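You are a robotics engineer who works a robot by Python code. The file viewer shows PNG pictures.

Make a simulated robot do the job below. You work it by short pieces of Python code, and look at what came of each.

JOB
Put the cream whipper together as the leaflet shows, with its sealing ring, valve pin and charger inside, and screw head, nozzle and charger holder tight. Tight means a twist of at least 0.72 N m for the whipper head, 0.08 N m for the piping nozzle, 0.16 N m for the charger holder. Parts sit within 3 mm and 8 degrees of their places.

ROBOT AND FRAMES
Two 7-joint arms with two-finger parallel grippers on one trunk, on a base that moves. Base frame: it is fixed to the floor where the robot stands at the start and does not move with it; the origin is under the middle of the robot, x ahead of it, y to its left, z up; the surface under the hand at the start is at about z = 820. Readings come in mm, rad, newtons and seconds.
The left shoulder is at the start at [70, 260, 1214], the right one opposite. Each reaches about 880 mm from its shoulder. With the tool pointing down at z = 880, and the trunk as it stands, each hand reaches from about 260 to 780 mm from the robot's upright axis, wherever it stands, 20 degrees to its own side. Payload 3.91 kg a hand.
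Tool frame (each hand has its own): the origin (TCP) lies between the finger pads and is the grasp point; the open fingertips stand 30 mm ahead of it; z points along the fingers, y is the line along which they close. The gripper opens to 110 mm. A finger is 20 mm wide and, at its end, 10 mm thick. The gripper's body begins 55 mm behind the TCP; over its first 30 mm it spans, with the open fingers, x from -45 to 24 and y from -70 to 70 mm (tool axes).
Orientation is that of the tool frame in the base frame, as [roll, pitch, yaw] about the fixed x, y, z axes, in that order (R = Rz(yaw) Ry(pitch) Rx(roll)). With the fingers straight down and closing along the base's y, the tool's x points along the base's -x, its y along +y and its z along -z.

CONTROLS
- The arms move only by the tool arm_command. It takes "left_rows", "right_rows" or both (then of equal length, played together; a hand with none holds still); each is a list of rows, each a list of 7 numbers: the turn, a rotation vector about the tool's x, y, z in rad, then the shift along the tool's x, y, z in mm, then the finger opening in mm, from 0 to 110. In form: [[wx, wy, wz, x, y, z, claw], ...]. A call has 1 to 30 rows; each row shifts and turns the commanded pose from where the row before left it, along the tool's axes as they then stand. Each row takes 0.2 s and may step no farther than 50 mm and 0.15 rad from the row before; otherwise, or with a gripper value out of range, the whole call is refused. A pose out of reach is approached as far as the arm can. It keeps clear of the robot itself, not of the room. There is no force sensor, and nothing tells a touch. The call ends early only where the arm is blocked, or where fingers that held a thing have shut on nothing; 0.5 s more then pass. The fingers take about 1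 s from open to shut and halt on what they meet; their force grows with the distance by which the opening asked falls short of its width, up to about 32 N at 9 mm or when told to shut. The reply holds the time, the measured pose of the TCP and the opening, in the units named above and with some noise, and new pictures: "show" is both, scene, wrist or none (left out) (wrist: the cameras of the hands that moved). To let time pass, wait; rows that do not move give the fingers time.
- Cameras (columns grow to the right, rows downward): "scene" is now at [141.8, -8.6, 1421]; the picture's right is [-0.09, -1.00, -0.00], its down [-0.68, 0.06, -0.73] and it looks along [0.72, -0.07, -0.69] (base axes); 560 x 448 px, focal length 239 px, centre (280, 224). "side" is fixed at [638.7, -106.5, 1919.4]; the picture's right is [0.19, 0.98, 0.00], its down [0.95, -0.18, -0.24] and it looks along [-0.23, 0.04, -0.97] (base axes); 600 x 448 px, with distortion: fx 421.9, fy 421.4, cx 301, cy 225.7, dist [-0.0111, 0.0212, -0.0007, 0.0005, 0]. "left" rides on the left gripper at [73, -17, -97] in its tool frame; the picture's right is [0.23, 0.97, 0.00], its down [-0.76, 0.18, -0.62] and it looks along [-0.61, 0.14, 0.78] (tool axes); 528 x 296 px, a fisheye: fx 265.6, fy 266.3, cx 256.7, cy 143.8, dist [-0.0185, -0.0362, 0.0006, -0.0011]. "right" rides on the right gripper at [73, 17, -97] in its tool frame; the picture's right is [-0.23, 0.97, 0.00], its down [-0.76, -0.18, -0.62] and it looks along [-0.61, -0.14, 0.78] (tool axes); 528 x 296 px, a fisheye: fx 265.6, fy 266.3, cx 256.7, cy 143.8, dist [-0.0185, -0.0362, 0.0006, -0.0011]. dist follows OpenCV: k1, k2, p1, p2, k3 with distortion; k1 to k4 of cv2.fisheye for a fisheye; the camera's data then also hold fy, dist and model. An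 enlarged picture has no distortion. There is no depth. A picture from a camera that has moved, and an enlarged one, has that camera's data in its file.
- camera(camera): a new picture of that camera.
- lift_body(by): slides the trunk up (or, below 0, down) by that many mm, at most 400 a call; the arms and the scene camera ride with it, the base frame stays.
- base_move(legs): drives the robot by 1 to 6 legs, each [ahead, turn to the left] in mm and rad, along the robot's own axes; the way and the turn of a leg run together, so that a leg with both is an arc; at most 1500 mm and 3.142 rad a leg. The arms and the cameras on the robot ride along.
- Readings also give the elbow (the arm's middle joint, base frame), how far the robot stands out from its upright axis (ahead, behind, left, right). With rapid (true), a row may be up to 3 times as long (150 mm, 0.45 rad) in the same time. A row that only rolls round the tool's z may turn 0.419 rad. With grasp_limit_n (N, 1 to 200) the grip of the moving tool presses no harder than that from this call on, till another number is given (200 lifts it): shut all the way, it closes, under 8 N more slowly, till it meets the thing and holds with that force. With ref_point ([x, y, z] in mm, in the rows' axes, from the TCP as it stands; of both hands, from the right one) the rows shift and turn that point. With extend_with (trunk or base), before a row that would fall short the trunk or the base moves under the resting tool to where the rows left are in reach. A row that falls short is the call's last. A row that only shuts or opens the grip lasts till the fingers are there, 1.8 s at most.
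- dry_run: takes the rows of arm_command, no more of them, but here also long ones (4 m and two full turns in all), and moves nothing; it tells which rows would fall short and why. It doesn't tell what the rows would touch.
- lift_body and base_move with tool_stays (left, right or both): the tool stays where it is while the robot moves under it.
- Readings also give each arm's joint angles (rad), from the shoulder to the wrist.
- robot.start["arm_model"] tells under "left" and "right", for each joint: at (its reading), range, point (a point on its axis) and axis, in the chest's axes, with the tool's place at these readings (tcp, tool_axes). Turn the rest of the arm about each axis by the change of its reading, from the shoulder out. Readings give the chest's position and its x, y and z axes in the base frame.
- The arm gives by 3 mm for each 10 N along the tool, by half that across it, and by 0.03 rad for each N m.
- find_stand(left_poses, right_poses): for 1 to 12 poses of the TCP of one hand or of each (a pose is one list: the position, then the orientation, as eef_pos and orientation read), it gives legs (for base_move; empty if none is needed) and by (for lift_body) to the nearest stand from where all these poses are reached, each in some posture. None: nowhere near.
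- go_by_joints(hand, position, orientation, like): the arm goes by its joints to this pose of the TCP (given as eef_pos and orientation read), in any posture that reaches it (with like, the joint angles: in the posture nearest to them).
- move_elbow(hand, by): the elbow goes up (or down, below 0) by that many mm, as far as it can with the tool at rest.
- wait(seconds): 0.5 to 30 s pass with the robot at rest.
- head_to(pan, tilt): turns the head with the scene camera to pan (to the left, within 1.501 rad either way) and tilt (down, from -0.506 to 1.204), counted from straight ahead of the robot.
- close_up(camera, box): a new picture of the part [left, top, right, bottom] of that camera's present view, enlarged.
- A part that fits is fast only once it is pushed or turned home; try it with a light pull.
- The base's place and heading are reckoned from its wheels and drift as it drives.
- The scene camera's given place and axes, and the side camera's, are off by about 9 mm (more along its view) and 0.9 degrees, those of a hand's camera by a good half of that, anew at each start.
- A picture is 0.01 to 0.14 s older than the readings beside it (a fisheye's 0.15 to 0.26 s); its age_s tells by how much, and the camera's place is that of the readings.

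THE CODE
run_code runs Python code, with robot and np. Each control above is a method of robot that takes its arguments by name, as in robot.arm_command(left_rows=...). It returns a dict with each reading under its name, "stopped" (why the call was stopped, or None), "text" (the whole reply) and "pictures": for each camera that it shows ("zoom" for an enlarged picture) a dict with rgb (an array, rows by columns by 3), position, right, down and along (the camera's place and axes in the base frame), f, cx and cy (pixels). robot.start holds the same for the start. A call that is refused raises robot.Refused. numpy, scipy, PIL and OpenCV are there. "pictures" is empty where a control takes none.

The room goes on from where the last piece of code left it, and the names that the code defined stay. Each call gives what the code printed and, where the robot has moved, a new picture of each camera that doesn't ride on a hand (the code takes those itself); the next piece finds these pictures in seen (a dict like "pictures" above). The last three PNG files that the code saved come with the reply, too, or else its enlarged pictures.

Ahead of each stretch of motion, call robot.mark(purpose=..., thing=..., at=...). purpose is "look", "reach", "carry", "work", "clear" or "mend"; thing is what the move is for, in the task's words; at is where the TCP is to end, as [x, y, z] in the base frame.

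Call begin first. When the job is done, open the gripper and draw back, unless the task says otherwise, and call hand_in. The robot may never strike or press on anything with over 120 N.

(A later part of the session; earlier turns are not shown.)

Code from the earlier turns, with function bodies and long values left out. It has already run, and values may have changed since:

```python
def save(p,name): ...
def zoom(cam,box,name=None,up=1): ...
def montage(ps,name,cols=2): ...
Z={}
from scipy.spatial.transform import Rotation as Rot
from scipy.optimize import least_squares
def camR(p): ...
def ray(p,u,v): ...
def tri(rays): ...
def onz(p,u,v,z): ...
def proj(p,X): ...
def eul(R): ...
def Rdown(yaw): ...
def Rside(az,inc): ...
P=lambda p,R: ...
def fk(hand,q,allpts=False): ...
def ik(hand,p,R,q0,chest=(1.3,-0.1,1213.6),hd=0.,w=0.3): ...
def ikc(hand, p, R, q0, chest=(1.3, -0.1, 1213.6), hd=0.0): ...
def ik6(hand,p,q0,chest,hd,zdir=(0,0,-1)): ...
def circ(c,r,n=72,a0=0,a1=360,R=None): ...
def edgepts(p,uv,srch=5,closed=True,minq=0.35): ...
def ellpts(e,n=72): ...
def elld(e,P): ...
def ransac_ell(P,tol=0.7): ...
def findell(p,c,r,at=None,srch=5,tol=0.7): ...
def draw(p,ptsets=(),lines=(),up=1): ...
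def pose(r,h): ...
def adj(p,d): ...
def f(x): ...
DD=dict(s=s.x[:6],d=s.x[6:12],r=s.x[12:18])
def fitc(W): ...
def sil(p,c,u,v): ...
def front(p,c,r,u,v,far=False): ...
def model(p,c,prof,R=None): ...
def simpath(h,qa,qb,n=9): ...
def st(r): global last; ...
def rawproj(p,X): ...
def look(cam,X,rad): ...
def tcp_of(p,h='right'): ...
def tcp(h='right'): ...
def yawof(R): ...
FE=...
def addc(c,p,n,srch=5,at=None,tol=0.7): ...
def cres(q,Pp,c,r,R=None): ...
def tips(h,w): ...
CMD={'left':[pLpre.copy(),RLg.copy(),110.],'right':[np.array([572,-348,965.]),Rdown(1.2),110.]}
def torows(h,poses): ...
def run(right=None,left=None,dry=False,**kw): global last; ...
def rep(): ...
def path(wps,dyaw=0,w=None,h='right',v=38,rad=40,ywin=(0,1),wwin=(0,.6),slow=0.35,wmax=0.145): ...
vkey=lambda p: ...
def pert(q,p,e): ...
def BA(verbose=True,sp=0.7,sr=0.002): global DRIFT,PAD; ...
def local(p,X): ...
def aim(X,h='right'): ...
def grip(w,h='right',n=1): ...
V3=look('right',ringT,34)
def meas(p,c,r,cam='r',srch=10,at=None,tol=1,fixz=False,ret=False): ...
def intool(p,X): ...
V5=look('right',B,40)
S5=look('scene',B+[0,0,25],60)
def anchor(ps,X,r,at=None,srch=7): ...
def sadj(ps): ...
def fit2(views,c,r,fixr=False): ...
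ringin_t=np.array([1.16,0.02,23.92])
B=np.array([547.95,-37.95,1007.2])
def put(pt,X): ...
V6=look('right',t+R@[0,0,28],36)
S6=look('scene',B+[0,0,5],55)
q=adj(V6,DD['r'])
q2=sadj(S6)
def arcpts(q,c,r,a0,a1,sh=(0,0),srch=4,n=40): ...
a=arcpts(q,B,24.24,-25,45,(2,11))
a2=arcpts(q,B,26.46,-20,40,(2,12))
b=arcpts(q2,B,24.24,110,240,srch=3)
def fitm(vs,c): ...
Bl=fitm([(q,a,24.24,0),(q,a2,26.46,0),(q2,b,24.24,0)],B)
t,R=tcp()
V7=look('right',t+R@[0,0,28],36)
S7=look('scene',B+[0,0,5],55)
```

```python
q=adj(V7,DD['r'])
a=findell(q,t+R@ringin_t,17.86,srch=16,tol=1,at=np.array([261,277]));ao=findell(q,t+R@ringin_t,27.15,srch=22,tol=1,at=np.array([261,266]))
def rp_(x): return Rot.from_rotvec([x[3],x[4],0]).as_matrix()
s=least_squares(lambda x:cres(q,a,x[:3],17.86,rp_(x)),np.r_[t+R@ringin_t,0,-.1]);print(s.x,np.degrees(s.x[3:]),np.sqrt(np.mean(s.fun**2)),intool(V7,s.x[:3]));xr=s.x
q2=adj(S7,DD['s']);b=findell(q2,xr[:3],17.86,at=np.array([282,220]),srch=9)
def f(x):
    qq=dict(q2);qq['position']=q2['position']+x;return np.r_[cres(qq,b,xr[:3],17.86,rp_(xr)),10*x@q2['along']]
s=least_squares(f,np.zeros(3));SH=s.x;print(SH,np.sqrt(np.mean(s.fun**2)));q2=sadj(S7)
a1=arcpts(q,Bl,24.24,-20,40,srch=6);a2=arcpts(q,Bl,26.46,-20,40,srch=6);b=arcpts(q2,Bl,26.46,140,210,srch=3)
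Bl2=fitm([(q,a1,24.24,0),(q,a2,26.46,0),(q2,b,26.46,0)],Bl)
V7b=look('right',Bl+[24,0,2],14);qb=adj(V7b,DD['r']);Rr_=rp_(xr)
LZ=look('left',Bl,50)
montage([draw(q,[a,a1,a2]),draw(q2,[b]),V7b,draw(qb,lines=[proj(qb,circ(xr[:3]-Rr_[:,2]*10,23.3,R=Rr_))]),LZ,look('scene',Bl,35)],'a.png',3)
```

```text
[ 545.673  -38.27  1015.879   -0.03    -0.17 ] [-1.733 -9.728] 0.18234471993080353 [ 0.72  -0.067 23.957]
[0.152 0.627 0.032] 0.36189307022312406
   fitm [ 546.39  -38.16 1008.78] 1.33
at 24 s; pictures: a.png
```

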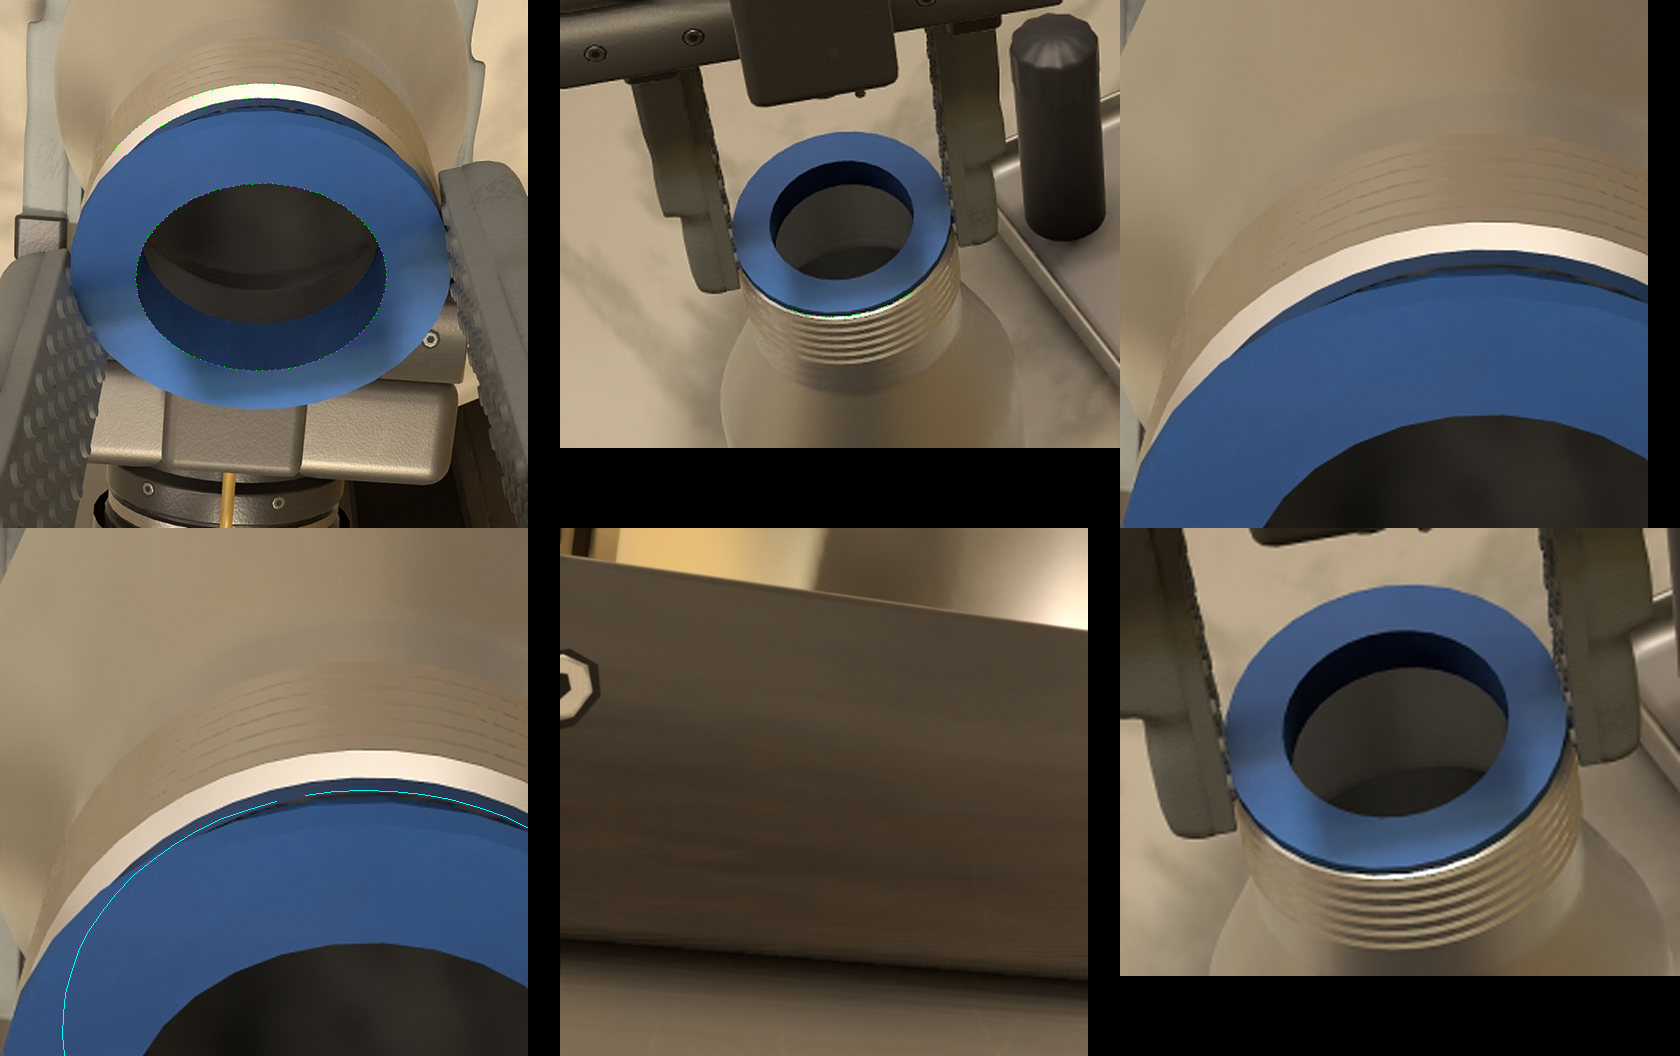

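```python
def gam(p,g=0.45,hi=140):
    q=dict(p);q['rgb']=(255*np.clip(p['rgb']/hi,0,1)**g).astype(np.uint8);return q
q5=adj(V5,DD['r']);B5=np.array([547.9,-37.67,1007.2])
def crop(im,b,k): return im.crop(tuple(int(k*x) for x in b))
SH_=SH.copy();SH=np.array([0.543,1.316,0.507]);s5=sadj(S5);SH=SH_;t5,R5=tcp_of(V5);rc=t5+R5@ringin_t
ims=[crop(draw(gam(q5,.8,120),up=2),(70,80,440,430),2),crop(draw(gam(Z['d_bottle'],.8,120),up=3),(180,50,420,290),3),crop(draw(gam(s5,.8,120),up=3),(160,130,400,370),3),crop(draw(gam(V6,.8,130),up=3),(140,20,380,260),3)]
montage(ims,'a.png')
for z in(1,1.5,2,3): print(z,np.linalg.norm((onz(q5,255,124,B5[2]-z)-B5)[:2]))
print('ring height',rc[2]-front(s5,rc,17.86,275,129,far=True))
for z in(9.5,10,10.5): print(z,[np.linalg.norm((onz(s5,u,v,rc[2]-z)-rc)[:2]).round(2) for u,v in((248,234),(318,225),(340,209))])
```

```text
1 23.17595782004327
1.5 23.026653830364786
2 22.87734992424133
3 22.578742369289124
ring height 10.21418078302122
9.5 [np.float64(23.15), np.float64(23.85), np.float64(23.16)]
10 [np.float64(22.68), np.float64(23.38), np.float64(22.78)]
10.5 [np.float64(22.21), np.float64(22.91), np.float64(22.41)]
at 24 s; pictures: a.png
```

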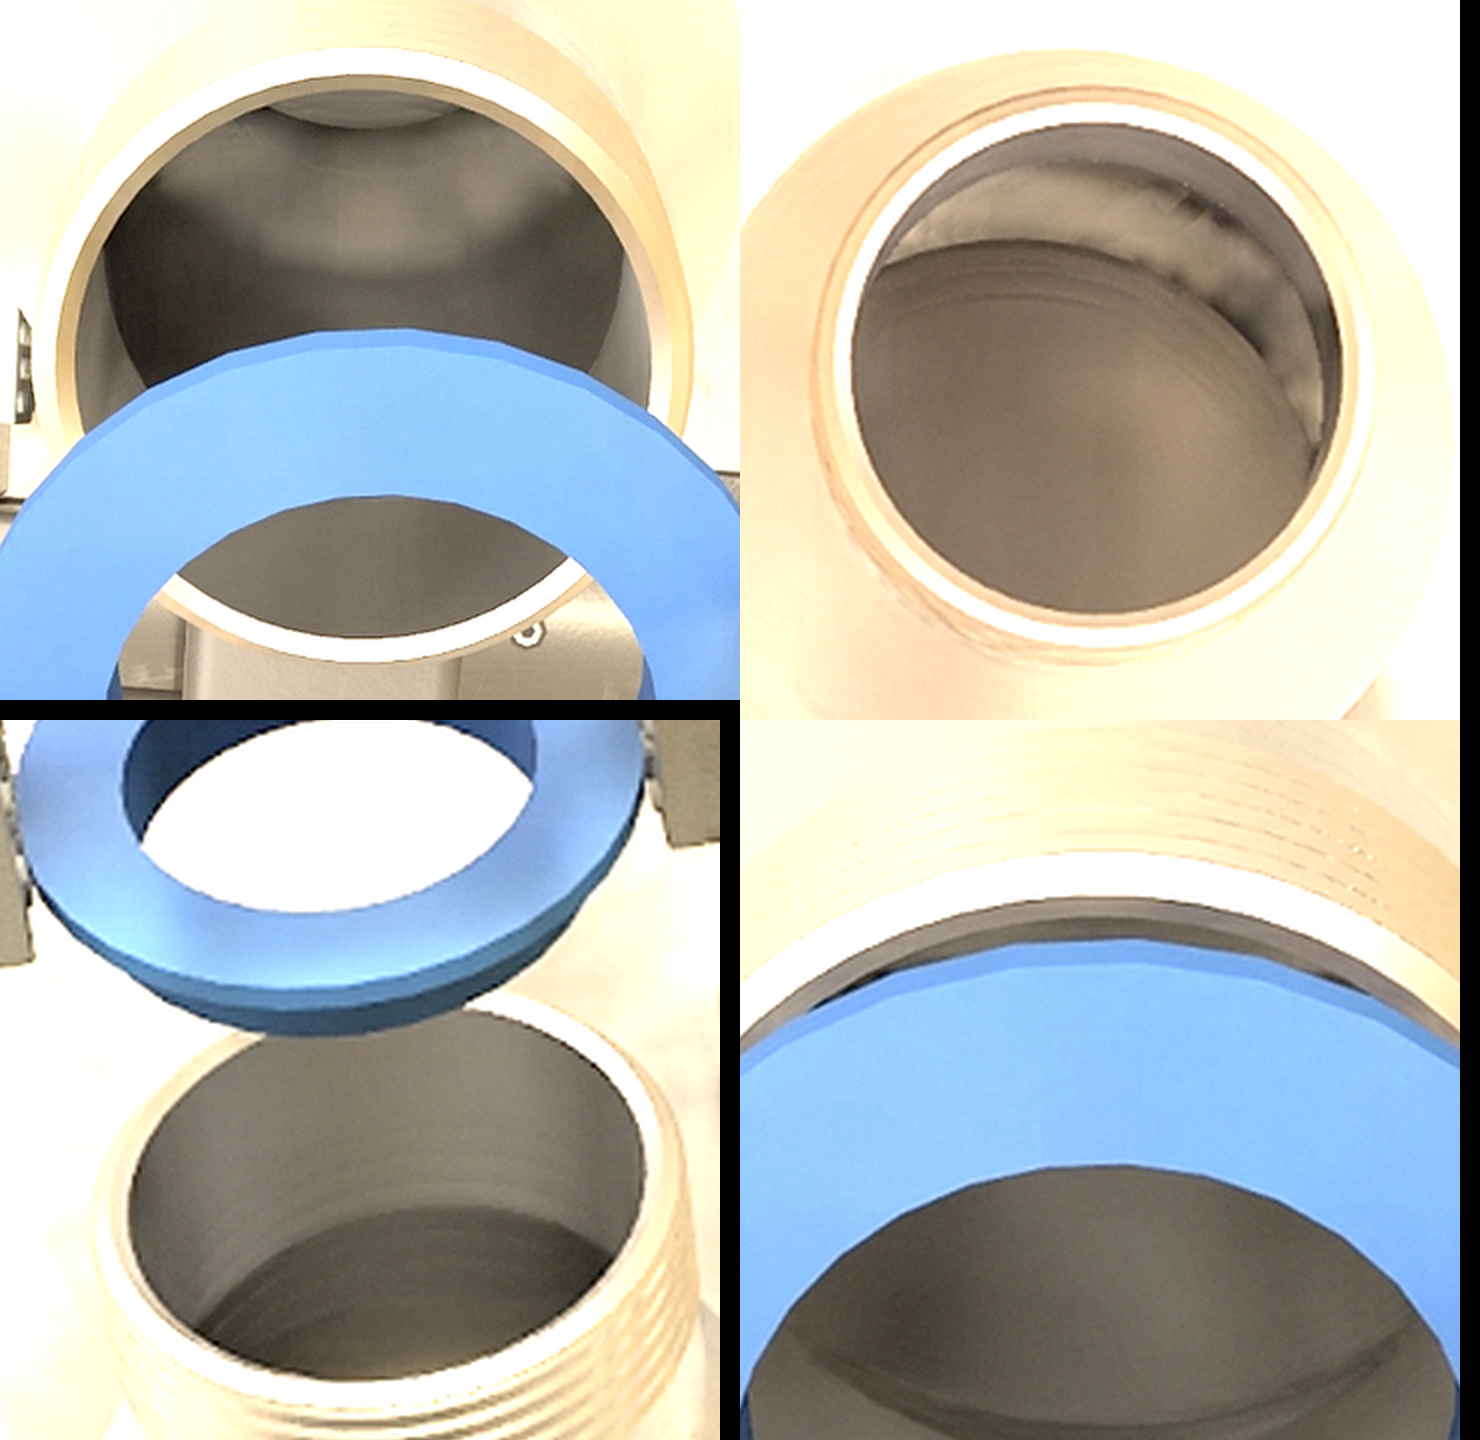

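```python
def lin(p1,R1,n,w=None,ref=np.zeros(3),h='right'):
    p0,R0,w0=CMD[h];rv=Rot.from_matrix(R1@R0.T).as_rotvec();a=p0+R0@ref;b=np.array(p1)+R1@ref;out=[]
    for k in range(1,n+1):
        Rk=Rot.from_rotvec(rv*k/n).as_matrix()@R0;out.append((a+(b-a)*k/n-Rk@ref,Rk,float(w0 if w is None else w)))
    return out
def ringcheck(pt,Rg,Bg):
    global SH
    t,R=tcp();V=look('right',t+R@[0,0,28],36);S=look('scene',B+[0,0,5],50);q=adj(V,DD['r']);c=t+R@pt;Rw=Rot.from_rotvec([*Rg,0]).as_matrix()
    e,a=ransac_ell(edgepts(q,proj(q,circ(c,17.86,120,R=Rw)),14),1);e,a=ransac_ell(edgepts(q,ellpts(e,120),2.5),1)
    s=least_squares(lambda x:cres(q,a,x[:3],17.86,rp_(x)),np.r_[c,Rg]);xr=s.x;print('ring',xr[:3],np.degrees(xr[3:]),np.sqrt(np.mean(s.fun**2)).round(2),'in tool',intool(V,xr[:3]),'bottom',xr[:3]-10.2*rp_(xr)[:,2])
    q2=sadj(S);e,b=ransac_ell(edgepts(q2,proj(q2,circ(xr[:3],17.86,120,R=rp_(xr))),7));q2=adj(S,DD['s'])
    def f(x):
        qq=dict(q2);qq['position']=q2['position']+x;return np.r_[cres(qq,b,xr[:3],17.86,rp_(xr)),10*x@q2['along']]
    SH=least_squares(f,np.zeros(3)).x;q2=sadj(S);print('SH',SH)
    Bl=Bg
    for sr in(7,2.5):
        a1=arcpts(q,Bl,24.24,-25,40,srch=sr);a2=arcpts(q,Bl,26.46,-25,40,srch=sr);b=arcpts(q2,Bl,24.24,140,210,srch=2.5)
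        Bl=fitm([(q,a1,24.24,0),(q,a2,26.46,0),(q2,b,24.24,0)],Bl)
    montage([draw(q,[a,a1,a2]),draw(q2,[b])],'a.png');return xr,Bl
robot.mark(purpose='mend',thing='sealing ring',at=[549,-39,1042])
pt=np.array([0.72,-0.07,23.96]);R1=Rot.from_rotvec([0.025,0.14,0]).as_matrix()@CMD['right'][1]
p1=np.array([546.0,-38.2,1018.7])-R1@pt-[-1.4,-0.4,0]
r=run(lin(p1,R1,4,ref=pt))
xr,Bl=ringcheck(pt,[0,-0.03],Bl2)
```

```text
t 25.4 rows 4 stopped None chest z 1214.3
  right [ 549.14  -38.74 1043.13] yaw 3.0993 err [-0.89 -0.3   0.62] rot err mrad [0.1 2.  0.7] w 53.2 q [ 2.059  0.358 -2.094  1.7   -1.15   0.55   0.035]
  left [537.31 -34.8  895.59] yaw 5.9315 err [ 0.19 -0.35  0.7 ] rot err mrad [ 0.9 -2.2 -1.7] w 79.0 q 
ring [ 546.362  -38.091 1019.366] [-1.163 -4.903] 0.17 in tool [ 0.609 -0.073 23.93 ] bottom [ 547.233  -38.298 1009.206]
SH [1.146 1.28  0.842]
   fitm [ 546.45  -38.06 1009.35] 0.69
   fitm [ 546.46  -38.1  1009.37] 0.51
at 25 s; pictures: scene, side, a.png
```

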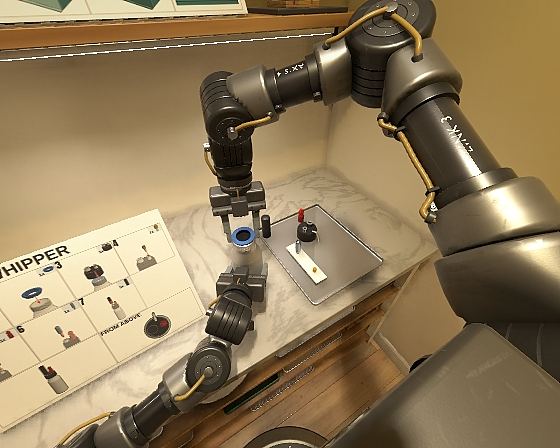

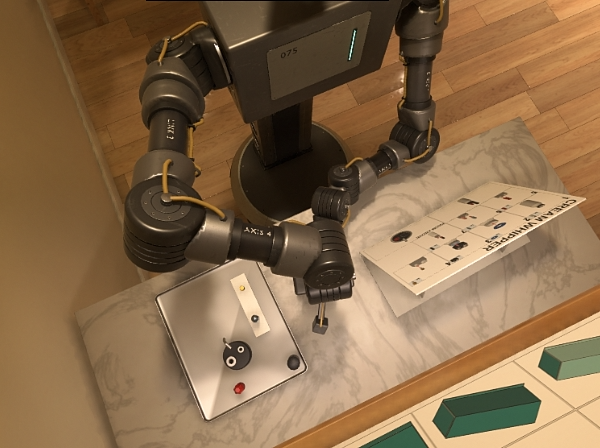

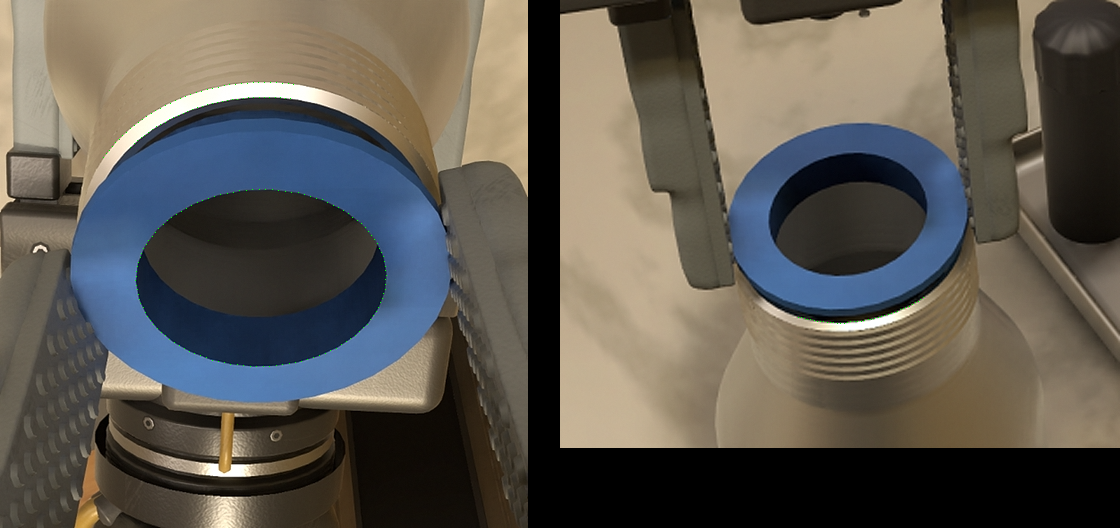

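```python
t,R=tcp();bt=R.T@(xr[:3]-10.2*rp_(xr)[:,2]-t)
R1=Rot.from_rotvec([0.018,0.075,0]).as_matrix()@CMD['right'][1]
b0=CMD['right'][0]+CMD['right'][1]@bt
p1=b0+[-0.9,0.2,0.3]-R1@bt
ps=lin(p1,R1,3,ref=bt)+[(p1+[0,0,-dz],R1,0.) for dz in(1.0,2.2,3.4)]
r=run(ps)
xr,Bl=ringcheck(pt,[0,-0.02],Bl)
```

```text
t 26.9 rows 6 stopped None chest z 1214.1
  right [ 550.67  -38.85 1041.29] yaw 3.0957 err [-0.99 -0.01  2.11] rot err mrad [-1.6  1.4 -0.9] w 53.2 q [ 2.037  0.353 -2.101  1.632 -1.157  0.632 -0.023]
  left [537.3  -34.73 895.6 ] yaw 5.9317 err [ 0.18 -0.28  0.7 ] rot err mrad [-1.  -2.8 -1.5] w 79.0 q 
ring [ 546.157  -37.825 1017.819] [-0.244 -0.673] 0.18 in tool [ 0.627 -0.068 23.91 ] bottom [ 546.277  -37.868 1007.62 ]
SH [1.205 1.201 0.958]
   fitm [ 546.24  -37.5  1010.02] 0.53
   fitm [ 546.23  -37.51 1010.02] 0.47
at 27 s; pictures: scene, side, a.png
```

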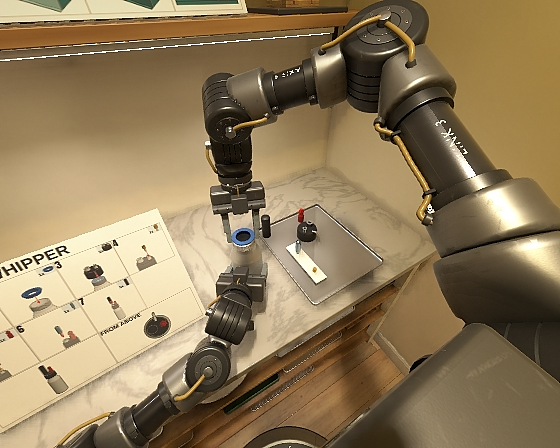

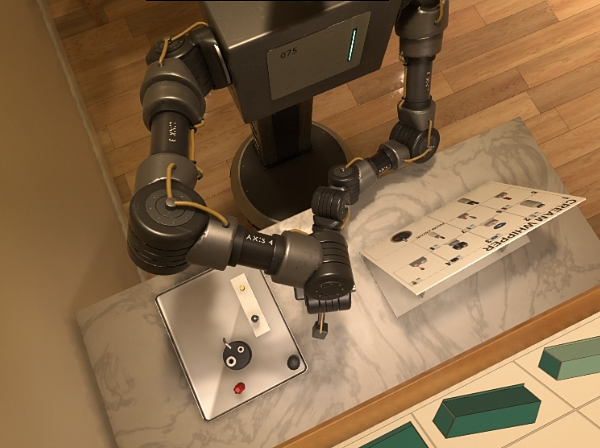

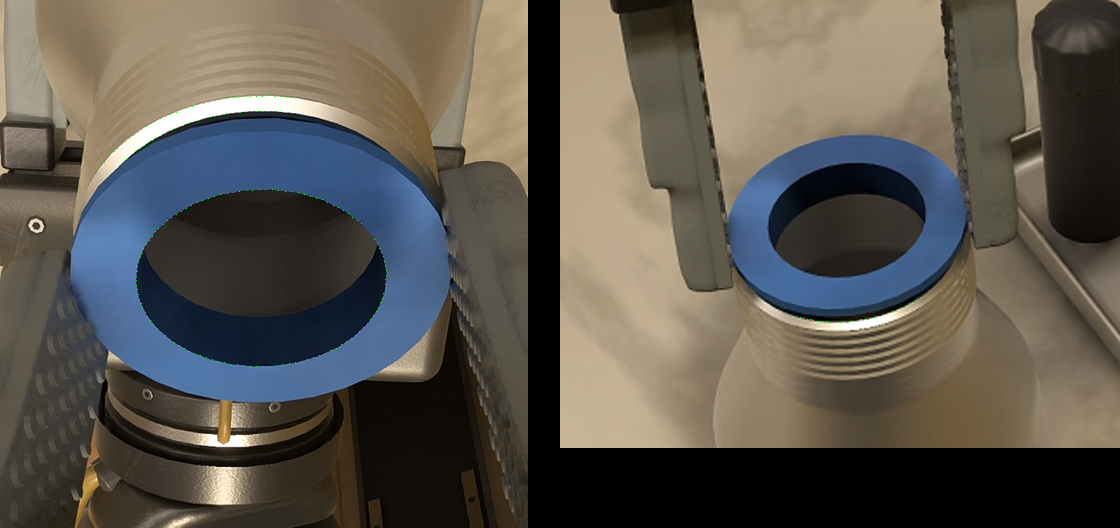

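```python
robot.mark(purpose='clear',thing='sealing ring',at=[551,-39,1041])
r=run(grip(72))
t,R=tcp();xr,Bl=ringcheck(R.T@(Bl+[0,0,2.5]-t),[0,0],Bl)
```

```text
t 27.8 rows 1 stopped None chest z 1214.0
  right [ 549.78  -39.18 1040.18] yaw 3.0966 err [-1.88 -0.34  1.01] rot err mrad [-1.   2.3 -0. ] w 72.2 q [ 2.037  0.353 -2.103  1.632 -1.157  0.63  -0.023]
  left [537.3  -34.82 895.59] yaw 5.9313 err [ 0.18 -0.37  0.7 ] rot err mrad [ 0.8 -2.2 -1.9] w 79.0 q 
ring [ 545.227  -38.424 1013.094] [ 0.168 -0.042] 0.19 in tool [ 1.405  0.331 27.44 ] bottom [ 545.234  -38.394 1002.894]
SH [0.688 0.718 0.578]
   fitm [ 546.01  -37.17 1010.15] 2.56
   fitm [ 545.87  -37.01 1009.86] 0.83
at 28 s; pictures: scene, side, a.png
```

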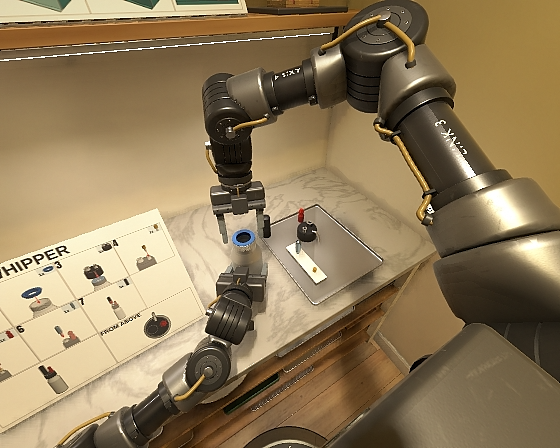

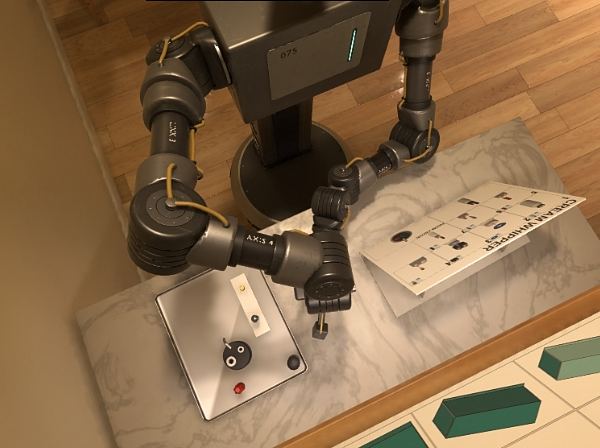

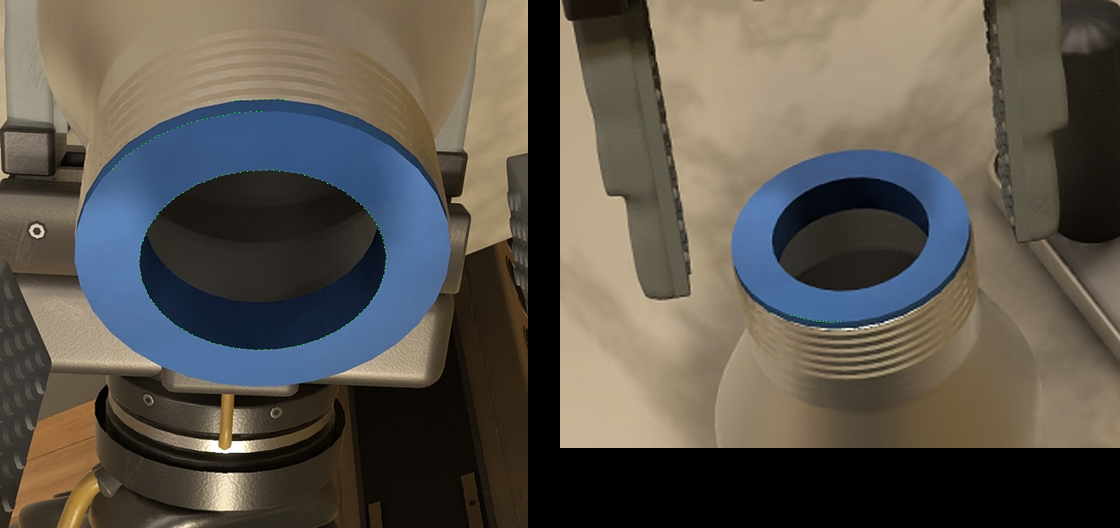

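```python
ringS=xr[:3]-SH; ringA=xr[:3].copy()
def upright(ps,frac=0.6):
    """blend the tilt out along the path"""
    out=[]
    for k,(p,R,w) in enumerate(ps):
        z=R[:,2];ax=np.cross(z,[0,0,-1.]);n=np.linalg.norm(ax);a=np.arcsin(n)*min(1,(k+1)/(frac*len(ps)))
        out.append((p,Rot.from_rotvec(ax/max(n,1e-9)*a).as_matrix()@R,w))
    return out
H=np.r_[FE['bigport'][:2]+0.465*(FE['smallport'][:2]-FE['bigport'][:2]),860.5];print(H)
robot.mark(purpose='reach',thing='whipper head',at=[float(x) for x in H])
c=CMD['right'][0]
ps=upright(path([c+[6,0,45],[640,-200,1030],[H[0],H[1],960],[H[0],H[1],900]],dyaw=4.1-yawof(CMD['right'][1]),w=84,v=45,rad=45))
run(ps,dry=True);r=run(ps)
V8=look('right',H,42)
bp=meas(V8,FE['bigport'][:3],11.16,srch=14);sp_=meas(V8,FE['smallport'][:3],7.0,srch=12)
q=adj(V8,DD['r']);montage([draw(q,lines=model(q,H,[(31.15,H[2]),(33.7,H[2]-36)])),look('scene',H,80)],'a.png')
```

```text
[ 675.197 -262.477  860.5  ]
every row is in reach
t 30.3 rows 10 stopped None chest z 1214.5
  right [ 673.79 -263.6   899.03] yaw 4.1012 err [-1.4  -1.12 -0.97] rot err mrad [-2.1  4.  -2.5] w 84.4 q [ 1.756  0.691 -2.185  1.304 -1.126  0.264 -1.653]
  left [537.12 -34.6  895.63] yaw 5.9315 err [-0.   -0.15  0.74] rot err mrad [ 0.9 -1.7 -1.7] w 79.0 q 
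   fit [ 685.96 -275.14  872.95] n 116 rms 0.2
   fit [ 663.44 -248.53  873.12] n 113 rms 0.17
at 30 s; pictures: scene, side, a.png
```

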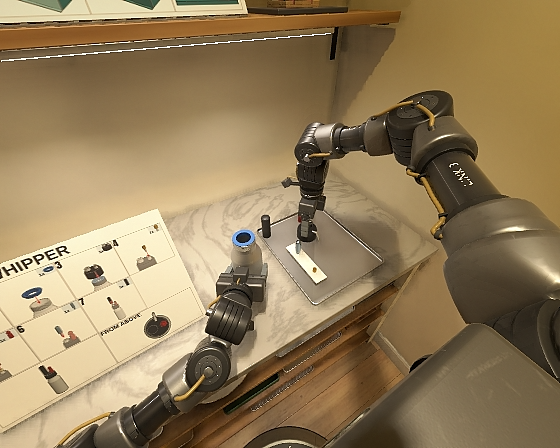

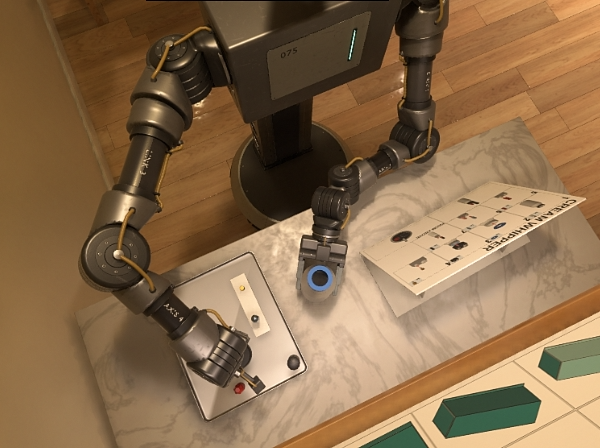

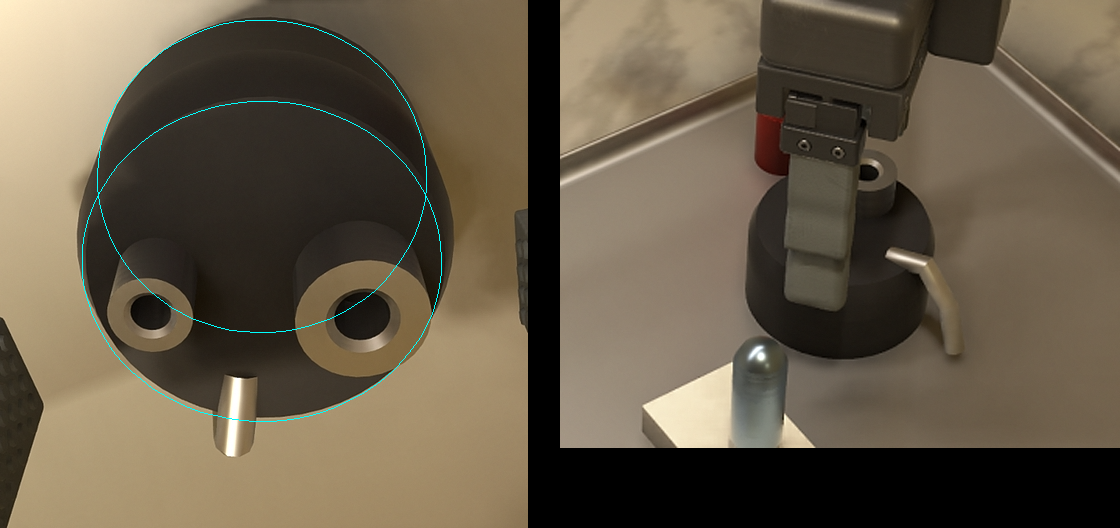

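```python
addc('r',V8,'bigport',srch=10,tol=1);addc('r',V8,'smallport',srch=10,tol=1);addc('r',V3,'ringin',srch=14,tol=1)
FE['ring2']=np.r_[ringS,17.86];S8=look('scene',ringS,55);D8=look('side',ringS,60)
addc('s',S8,'ring2');addc('d',D8,'ring2',srch=7)
BA()
q=adj(V8,DD['r']);bp=meas(V8,FE['bigport'][:3],FE['bigport'][3]);sp_=meas(V8,FE['smallport'][:3],FE['smallport'][3])
zt=(bp[2]+sp_[2])/2;print('port base z',front(q,bp,11.16,357,221),front(q,sp_,7,158,238),zt)
g=gam(q,.8,110);a=findell(g,np.r_[H[:2],zt-13],31.15,srch=7,tol=1);c,rr=fitc(np.array([onz(q,u,v,zt-13) for u,v in a]));print(c,rr,len(a))
u=(sp_-bp)[:2];print(np.linalg.norm(u),(c-bp[:2])@u/np.linalg.norm(u),(u[0]*(c-bp[:2])[1]-u[1]*(c-bp[:2])[0])/np.linalg.norm(u))
for cc,r0,nm in((bp,6.2,'big chamfer'),(sp_,4.2,'small chamfer')): print(nm,meas(V8,cc,r0,fixz=True,srch=3))
print('bores',abs(sil(q,bp,335,315)[0])+abs(sil(q,bp,390,315)[0]),abs(sil(q,sp_,130.5,312)[0])+abs(sil(q,sp_,170,312)[0]))
montage([draw(g,[a]),S8,D8],'a.png',3)
```

```text
s c1 1 0.95 | d c1 0 0.72 | r c1 1 1.87 | r bottle 1 1.05 | s nozzle 0 1.36 | r ring 0 0.95 | tip [3.4 2.6] tip [ 0.4 -2.1] tip [-2.1  0.3] tip [-0.3  1.5] tip [-2.5  0.3] tip [0.7 1.2] tip [ 0.8 -1.8] cost 49.481059131103514
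{'s': array([-2.992, -5.409,  3.146,  0.002, -0.016, -0.002]), 'd': array([ 2.664, -4.89 ,  1.597, -0.005,  0.006, -0.002]), 'r': array([-0.309, -1.295, -5.759,  0.003,  0.002, -0.003]), 'l': array([0., 0., 0., 0., 0., 0.])} [ 0.048 -0.459 -0.   ] pad [-0.269  0.418  0.024] sd r [0.341 0.363 0.84  0.002 0.002 0.001]
view [ 0.9   0.26 -1.32] [-0.4  1.3 -1.9]
view [-1.2   0.21 -0.61] [-0.5  0.7  4.2]
view [0.91 0.05 0.52] [ 0.   0.1 -4.8]
view [-0.4   0.26  0.48] [-0.2  0.  -0.1]
view [ 0.51 -0.62 -0.25] [-0.2  0.1 -0. ]
bigport [ 685.696 -274.75   873.775   11.157] [0.48 0.45 0.75 0.04]
bottle [ 545.29   -38.795 1008.746] [0.83 0.97 1.12]
c1 [ 489.788 -253.668  835.846] [0.58 0.54 0.96]
c2 [ 632.009 -173.195  836.659] [0.56 0.63 0.85]
nozzle [ 751.465 -268.834  879.447] [0.68 0.56 0.84]
pin [ 517.647 -224.896  852.189] [0.57 0.55 0.94]
ring [ 574.677 -347.974  833.46    27.154] [0.38 0.39 0.74 0.08]
ring2 [ 545.328  -38.994 1011.775   17.789] [0.81 0.94 1.11 0.07]
ringin [ 574.587 -348.017  833.679   17.855] [0.38 0.39 0.74 0.06]
smallport [ 663.085 -248.203  873.711    7.005] [0.46 0.46 0.75 0.03]
   fit [ 686.08 -275.02  873.24] n 116 rms 0.19
   fit [ 663.46 -248.48  873.19] n 113 rms 0.11
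port base z 859.4 859.3 873.217333663066
[ 676.122 -262.487] 31.139148713327437 99
34.8694552389307 15.996102182071438 -0.5542037229549295
   fit [ 686.07 -275.03    6.14] n 116 rms 0.07
big chamfer [ 686.071 -275.029    6.137]
   fit [ 663.44 -248.49    4.35] n 91 rms 0.12
small chamfer [ 663.44  -248.486    4.351]
bores 8.9 6.300000000000001
at 30 s; pictures: a.png
```

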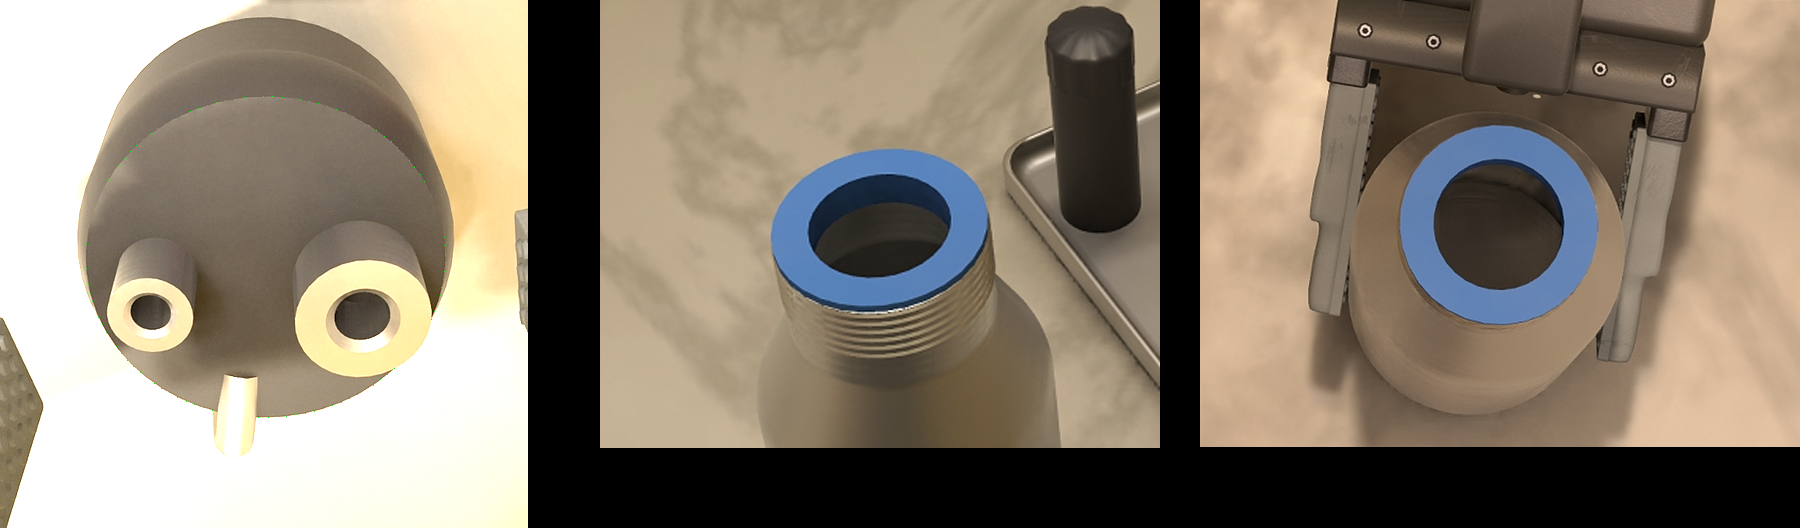

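```python
H=np.array([675.7,-262.85,859.3])
tg_=aim(H+[0,0,0.5]);tg_[2]=859.3
ps=path([tg_],v=18,w=80);r=run(ps)
def headpose(bp,sp_,srch=12,rad=42):
    V=look('right',(bp+sp_)/2-[0,0,12],rad);b=meas(V,bp,11.157,srch=srch);s=meas(V,sp_+(b-bp),7.005,srch=min(srch,10));u=(s-b)/np.linalg.norm(s-b)
    c=(b+16*u+s-18.87*u)/2-[0,0,13.9];print('   head',c.round(2),'in tool',intool(V,c).round(2),'port azimuth',round(float(np.arctan2(u[1],u[0])),4));return c,b,s,V
H,bp,sp_,V9=headpose(bp,sp_)
```

```text
t 31.6 rows 4 stopped None chest z 1214.5
  right [ 676.9  -261.42  859.96] yaw 4.1032 err [-0.2   0.31  0.66] rot err mrad [-2.2  0.9 -0.5] w 79.9 q [ 1.67   0.67  -2.187  1.248 -1.063  0.243 -1.665]
  left [537.12 -34.6  895.63] yaw 5.9315 err [-0.   -0.15  0.74] rot err mrad [ 0.9 -1.7 -1.7] w 79.0 q 
   fit [ 687.42 -274.12  873.57] n 116 rms 0.18
   fit [ 664.72 -247.62  873.49] n 100 rms 0.13
   head [ 677.   -261.96  859.63] in tool [-0.38  0.39  0.33] port azimuth 2.2792
at 32 s; pictures: scene, side, 234_zoom.png
```

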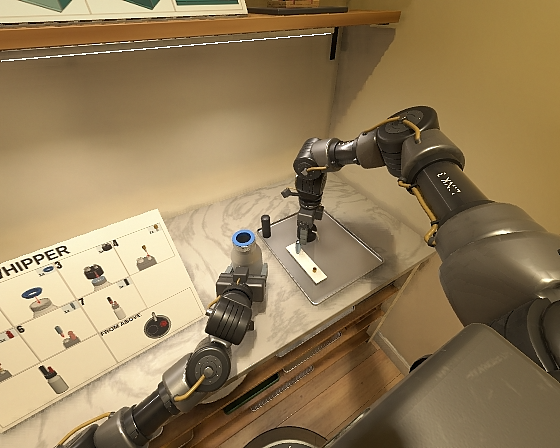

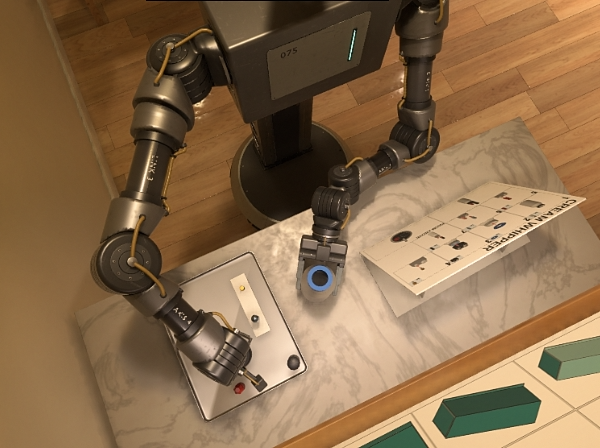

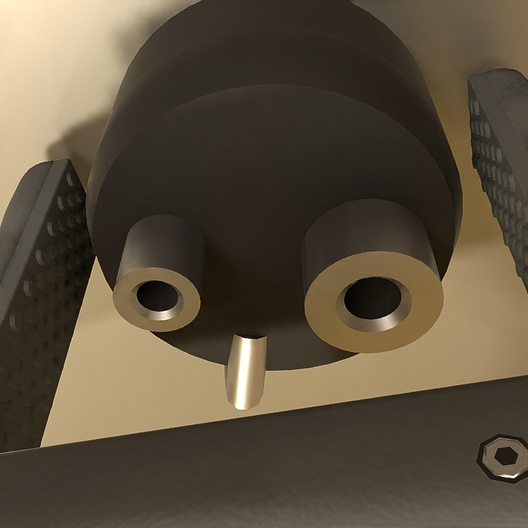

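```python
r=run(grip(0),grasp_limit_n=200)
H,bp,sp_,V10=headpose(bp,sp_);bpt,spt,Ht=[intool(V10,x) for x in(bp,sp_,H)]
B2=np.array([545.6,-38.5,1012.2])
robot.mark(purpose='carry',thing='whipper head',at=[545.6,-38.5,1030])
c=CMD['right'][0]
ps=path([[c[0]-5,c[1],975],[585,-130,1100],[B2[0]+1,B2[1],1096]],dyaw=6.0-yawof(CMD['right'][1]),v=45,rad=70,ywin=(0.12,1))
run(ps,dry=True);r=run(ps)
t,R=tcp();H,bp,sp_,V11=headpose(t+R@bpt,t+R@spt)
V11b=look('right',B2,45);S11=look('scene',B2+[0,0,45],70)
q=adj(V11b,DD['r']);q2=adj(S11,DD['s'])
montage([draw(q,lines=model(q,B2,[(27.15,B2[2]),(40.2,953)])),draw(q2,lines=model(q2,B2,[(27.15,B2[2])])+model(q2,H,[(33.7,H[2]-36.3),(31.15,H[2])]))],'a.png')
```

```text
t 32.6 rows 1 stopped None chest z 1214.5
  right [ 677.16 -261.67  859.56] yaw 4.103 err [0.06 0.06 0.26] rot err mrad [-1.8  1.2 -0.7] w 66.9 q [ 1.669  0.668 -2.187  1.246 -1.063  0.244 -1.667]
  left [537.12 -34.6  895.64] yaw 5.9315 err [-0.   -0.15  0.75] rot err mrad [ 0.9 -1.8 -1.7] w 79.0 q 
   fit [ 687.4  -274.13  873.45] n 116 rms 0.2
   fit [ 664.72 -247.63  873.43] n 103 rms 0.23
   head [ 676.99 -261.97  859.54] in tool [-0.34  0.03  0.01] port azimuth 2.2787
every row is in reach
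t 36.1 rows 15 stopped None chest z 1214.7
  right [ 545.4   -37.81 1095.78] yaw 6.0018 err [-1.2   0.69 -0.22] rot err mrad [-3.1 -4.   1.8] w 66.9 q [ 2.196  0.346 -2.075  1.791 -1.183  0.508 -2.787]
  left [537.38 -34.74 895.57] yaw 5.9311 err [ 0.26 -0.29  0.68] rot err mrad [ 0.6 -2.9 -2.1] w 79.0 q 
   fit [ 553.62  -23.97 1109.98] n 120 rms 0.16
   fit [ 535.99  -53.98 1109.85] n 120 rms 0.11
   head [ 545.53  -37.74 1096.02] in tool [-0.11  0.1  -0.24] port azimuth -2.1018
at 36 s; pictures: scene, side, a.png
```

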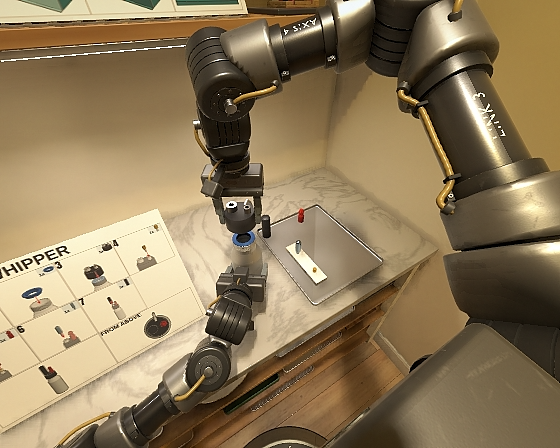

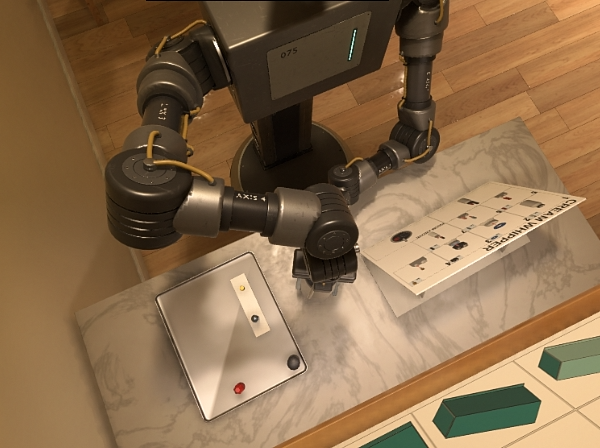

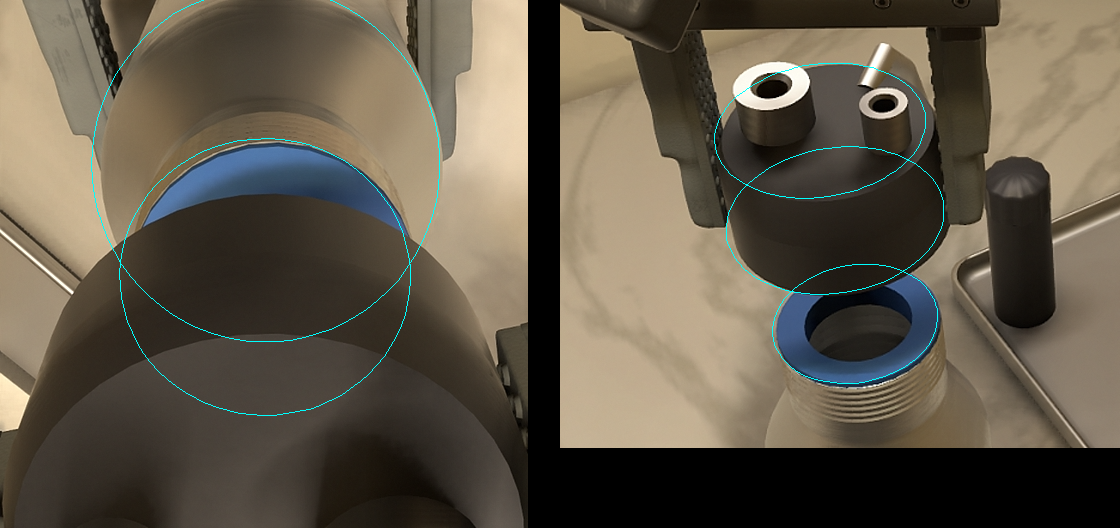

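```python
s1=anchor(S11,bp,11.157,at=np.array([212,87]));s2=anchor(S11,sp_,7.005,at=np.array([324,103]));SH=(s1+s2)/2
q2=sadj(S11);b=findell(q2,B2,17.86,at=np.array([298,322]),srch=4)
a=arcpts(q,B2,27.15,125,235,sh=(6,9),srch=3.5)
print('scene only',meas(S11,B2,17.79,cam='s',at=np.array([298,322]),srch=4,tol=.7)+SH,'from BA',FE['ring2'][:3]+SH)
Bl=fitm([(q,a,27.15,0),(q2,b,17.8,0)],B2);print(H)
for k in range(2):
    a=arcpts(q,Bl,27.15,120,238,srch=1.8);a2=arcpts(q,Bl-[0,0,2.3],27.15,130,228,srch=1.8);Bl=fitm([(q,a,27.15,0),(q,a2,27.15,-2.3),(q2,b,17.8,0)],Bl)
montage([crop(draw(q,[a,a2],lines=model(q,Bl,[(40.2,953)]),up=2),(64,60,464,300),2),draw(q2,[b],lines=model(q2,H,[(33.7,H[2]-36.3),(31.15,H[2])]))],'a.png')
```

```text
anchor [0.725 2.106 0.865] 120 0.23
   anchor [0.849 2.054 0.798] 120 0.18
   fit [ 546.03  -39.51 1011.46] n 98 rms 0.15
scene only [ 546.815  -37.429 1012.293] from BA [ 546.115  -36.914 1012.607]
   fitm [ 547.63  -37.54 1011.47] 0.83
[ 545.532  -37.741 1096.022]
   fitm [ 547.73  -37.49 1011.35] 0.34
   fitm [ 547.77  -37.5  1011.31] 0.38
at 36 s; pictures: a.png
```

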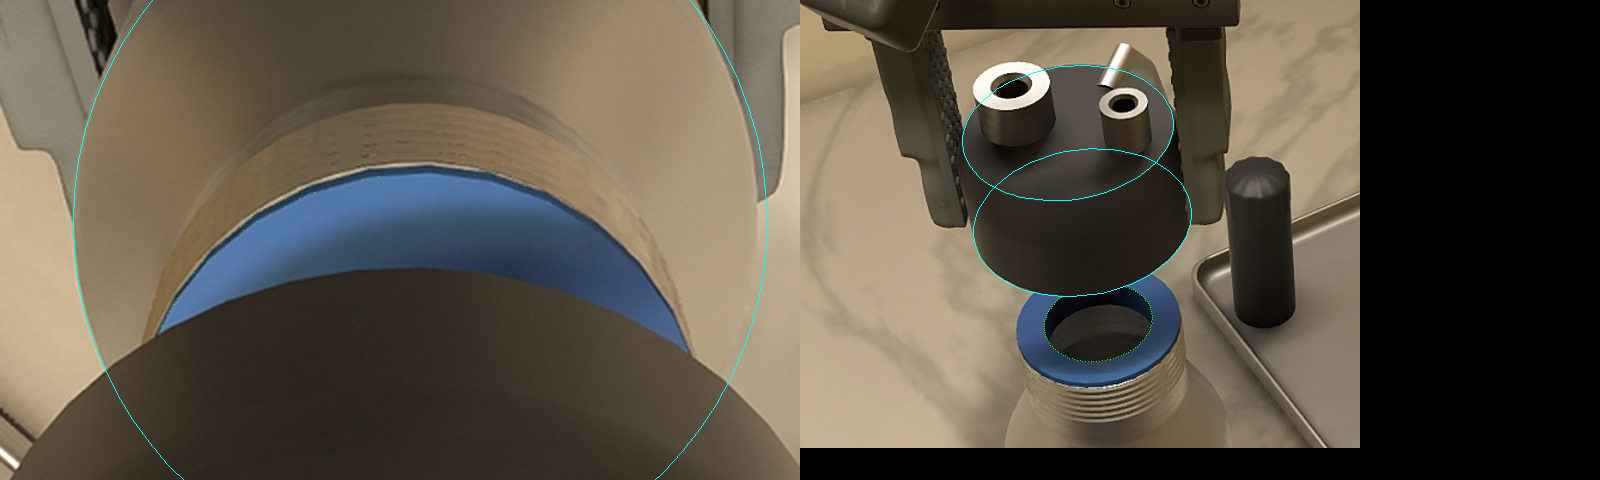

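```python
r=run(path([CMD['right'][0]+[1.8,0.4,-45]],v=18))
def headscene(cS,ports=True):
    """head against the bottle in the scene camera"""
    global SH
    t,R=tcp();H,bp,sp_,V=headpose(t+R@bpt,t+R@spt);S=look('scene',cS,55);q2=sadj(S)
    ctr=lambda X,r:(lambda uv:(uv.max(0)+uv.min(0))/2)(proj(q2,circ(X,r)))
    s1=anchor(S,bp,11.157,at=ctr(bp,11.157));s2=anchor(S,sp_,7.005,at=ctr(sp_,7));SH=(s1+s2)/2
    return H,bp,sp_,V,S
ringRaw=Bl-SH
H,bp,sp_,V12,S12=headscene(B2+[0,0,20]);print('ring by scene',ringRaw+SH)
V12b=look('right',B2-[0,0,45],55);q=adj(V12b,DD['r']);q2=sadj(S12);Bl=ringRaw+SH
montage([draw(q,lines=model(q,Bl,[(40.2,953)])),draw(q2,lines=model(q2,Bl,[(27.15,Bl[2])])+model(q2,H,[(33.7,H[2]-36.3)]))],'a.png')
```

```text
t 37.3 rows 4 stopped None chest z 1214.7
  right [ 548.04  -39.15 1050.03] yaw 6.0009 err [-0.36 -1.05 -0.97] rot err mrad [-5.  -3.7  0.9] w 66.9 q [ 2.108  0.347 -2.093  1.806 -1.143  0.412 -2.765]
  left [537.38 -34.83 895.59] yaw 5.9312 err [ 0.26 -0.38  0.7 ] rot err mrad [ 0.6 -3.  -2. ] w 79.0 q 
   fit [ 556.4   -25.34 1064.05] n 120 rms 0.17
   fit [ 538.62  -55.28 1064.13] n 120 rms 0.11
   head [ 548.24  -39.08 1050.18] in tool [-0.18  0.13 -0.16] port azimuth -2.1068
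   anchor [0.665 0.085 0.744] 120 0.24
   anchor [0.755 0.977 0.895] 76 3.81
ring by scene [ 547.689  -39.051 1011.303]
at 37 s; pictures: scene, side, a.png
```

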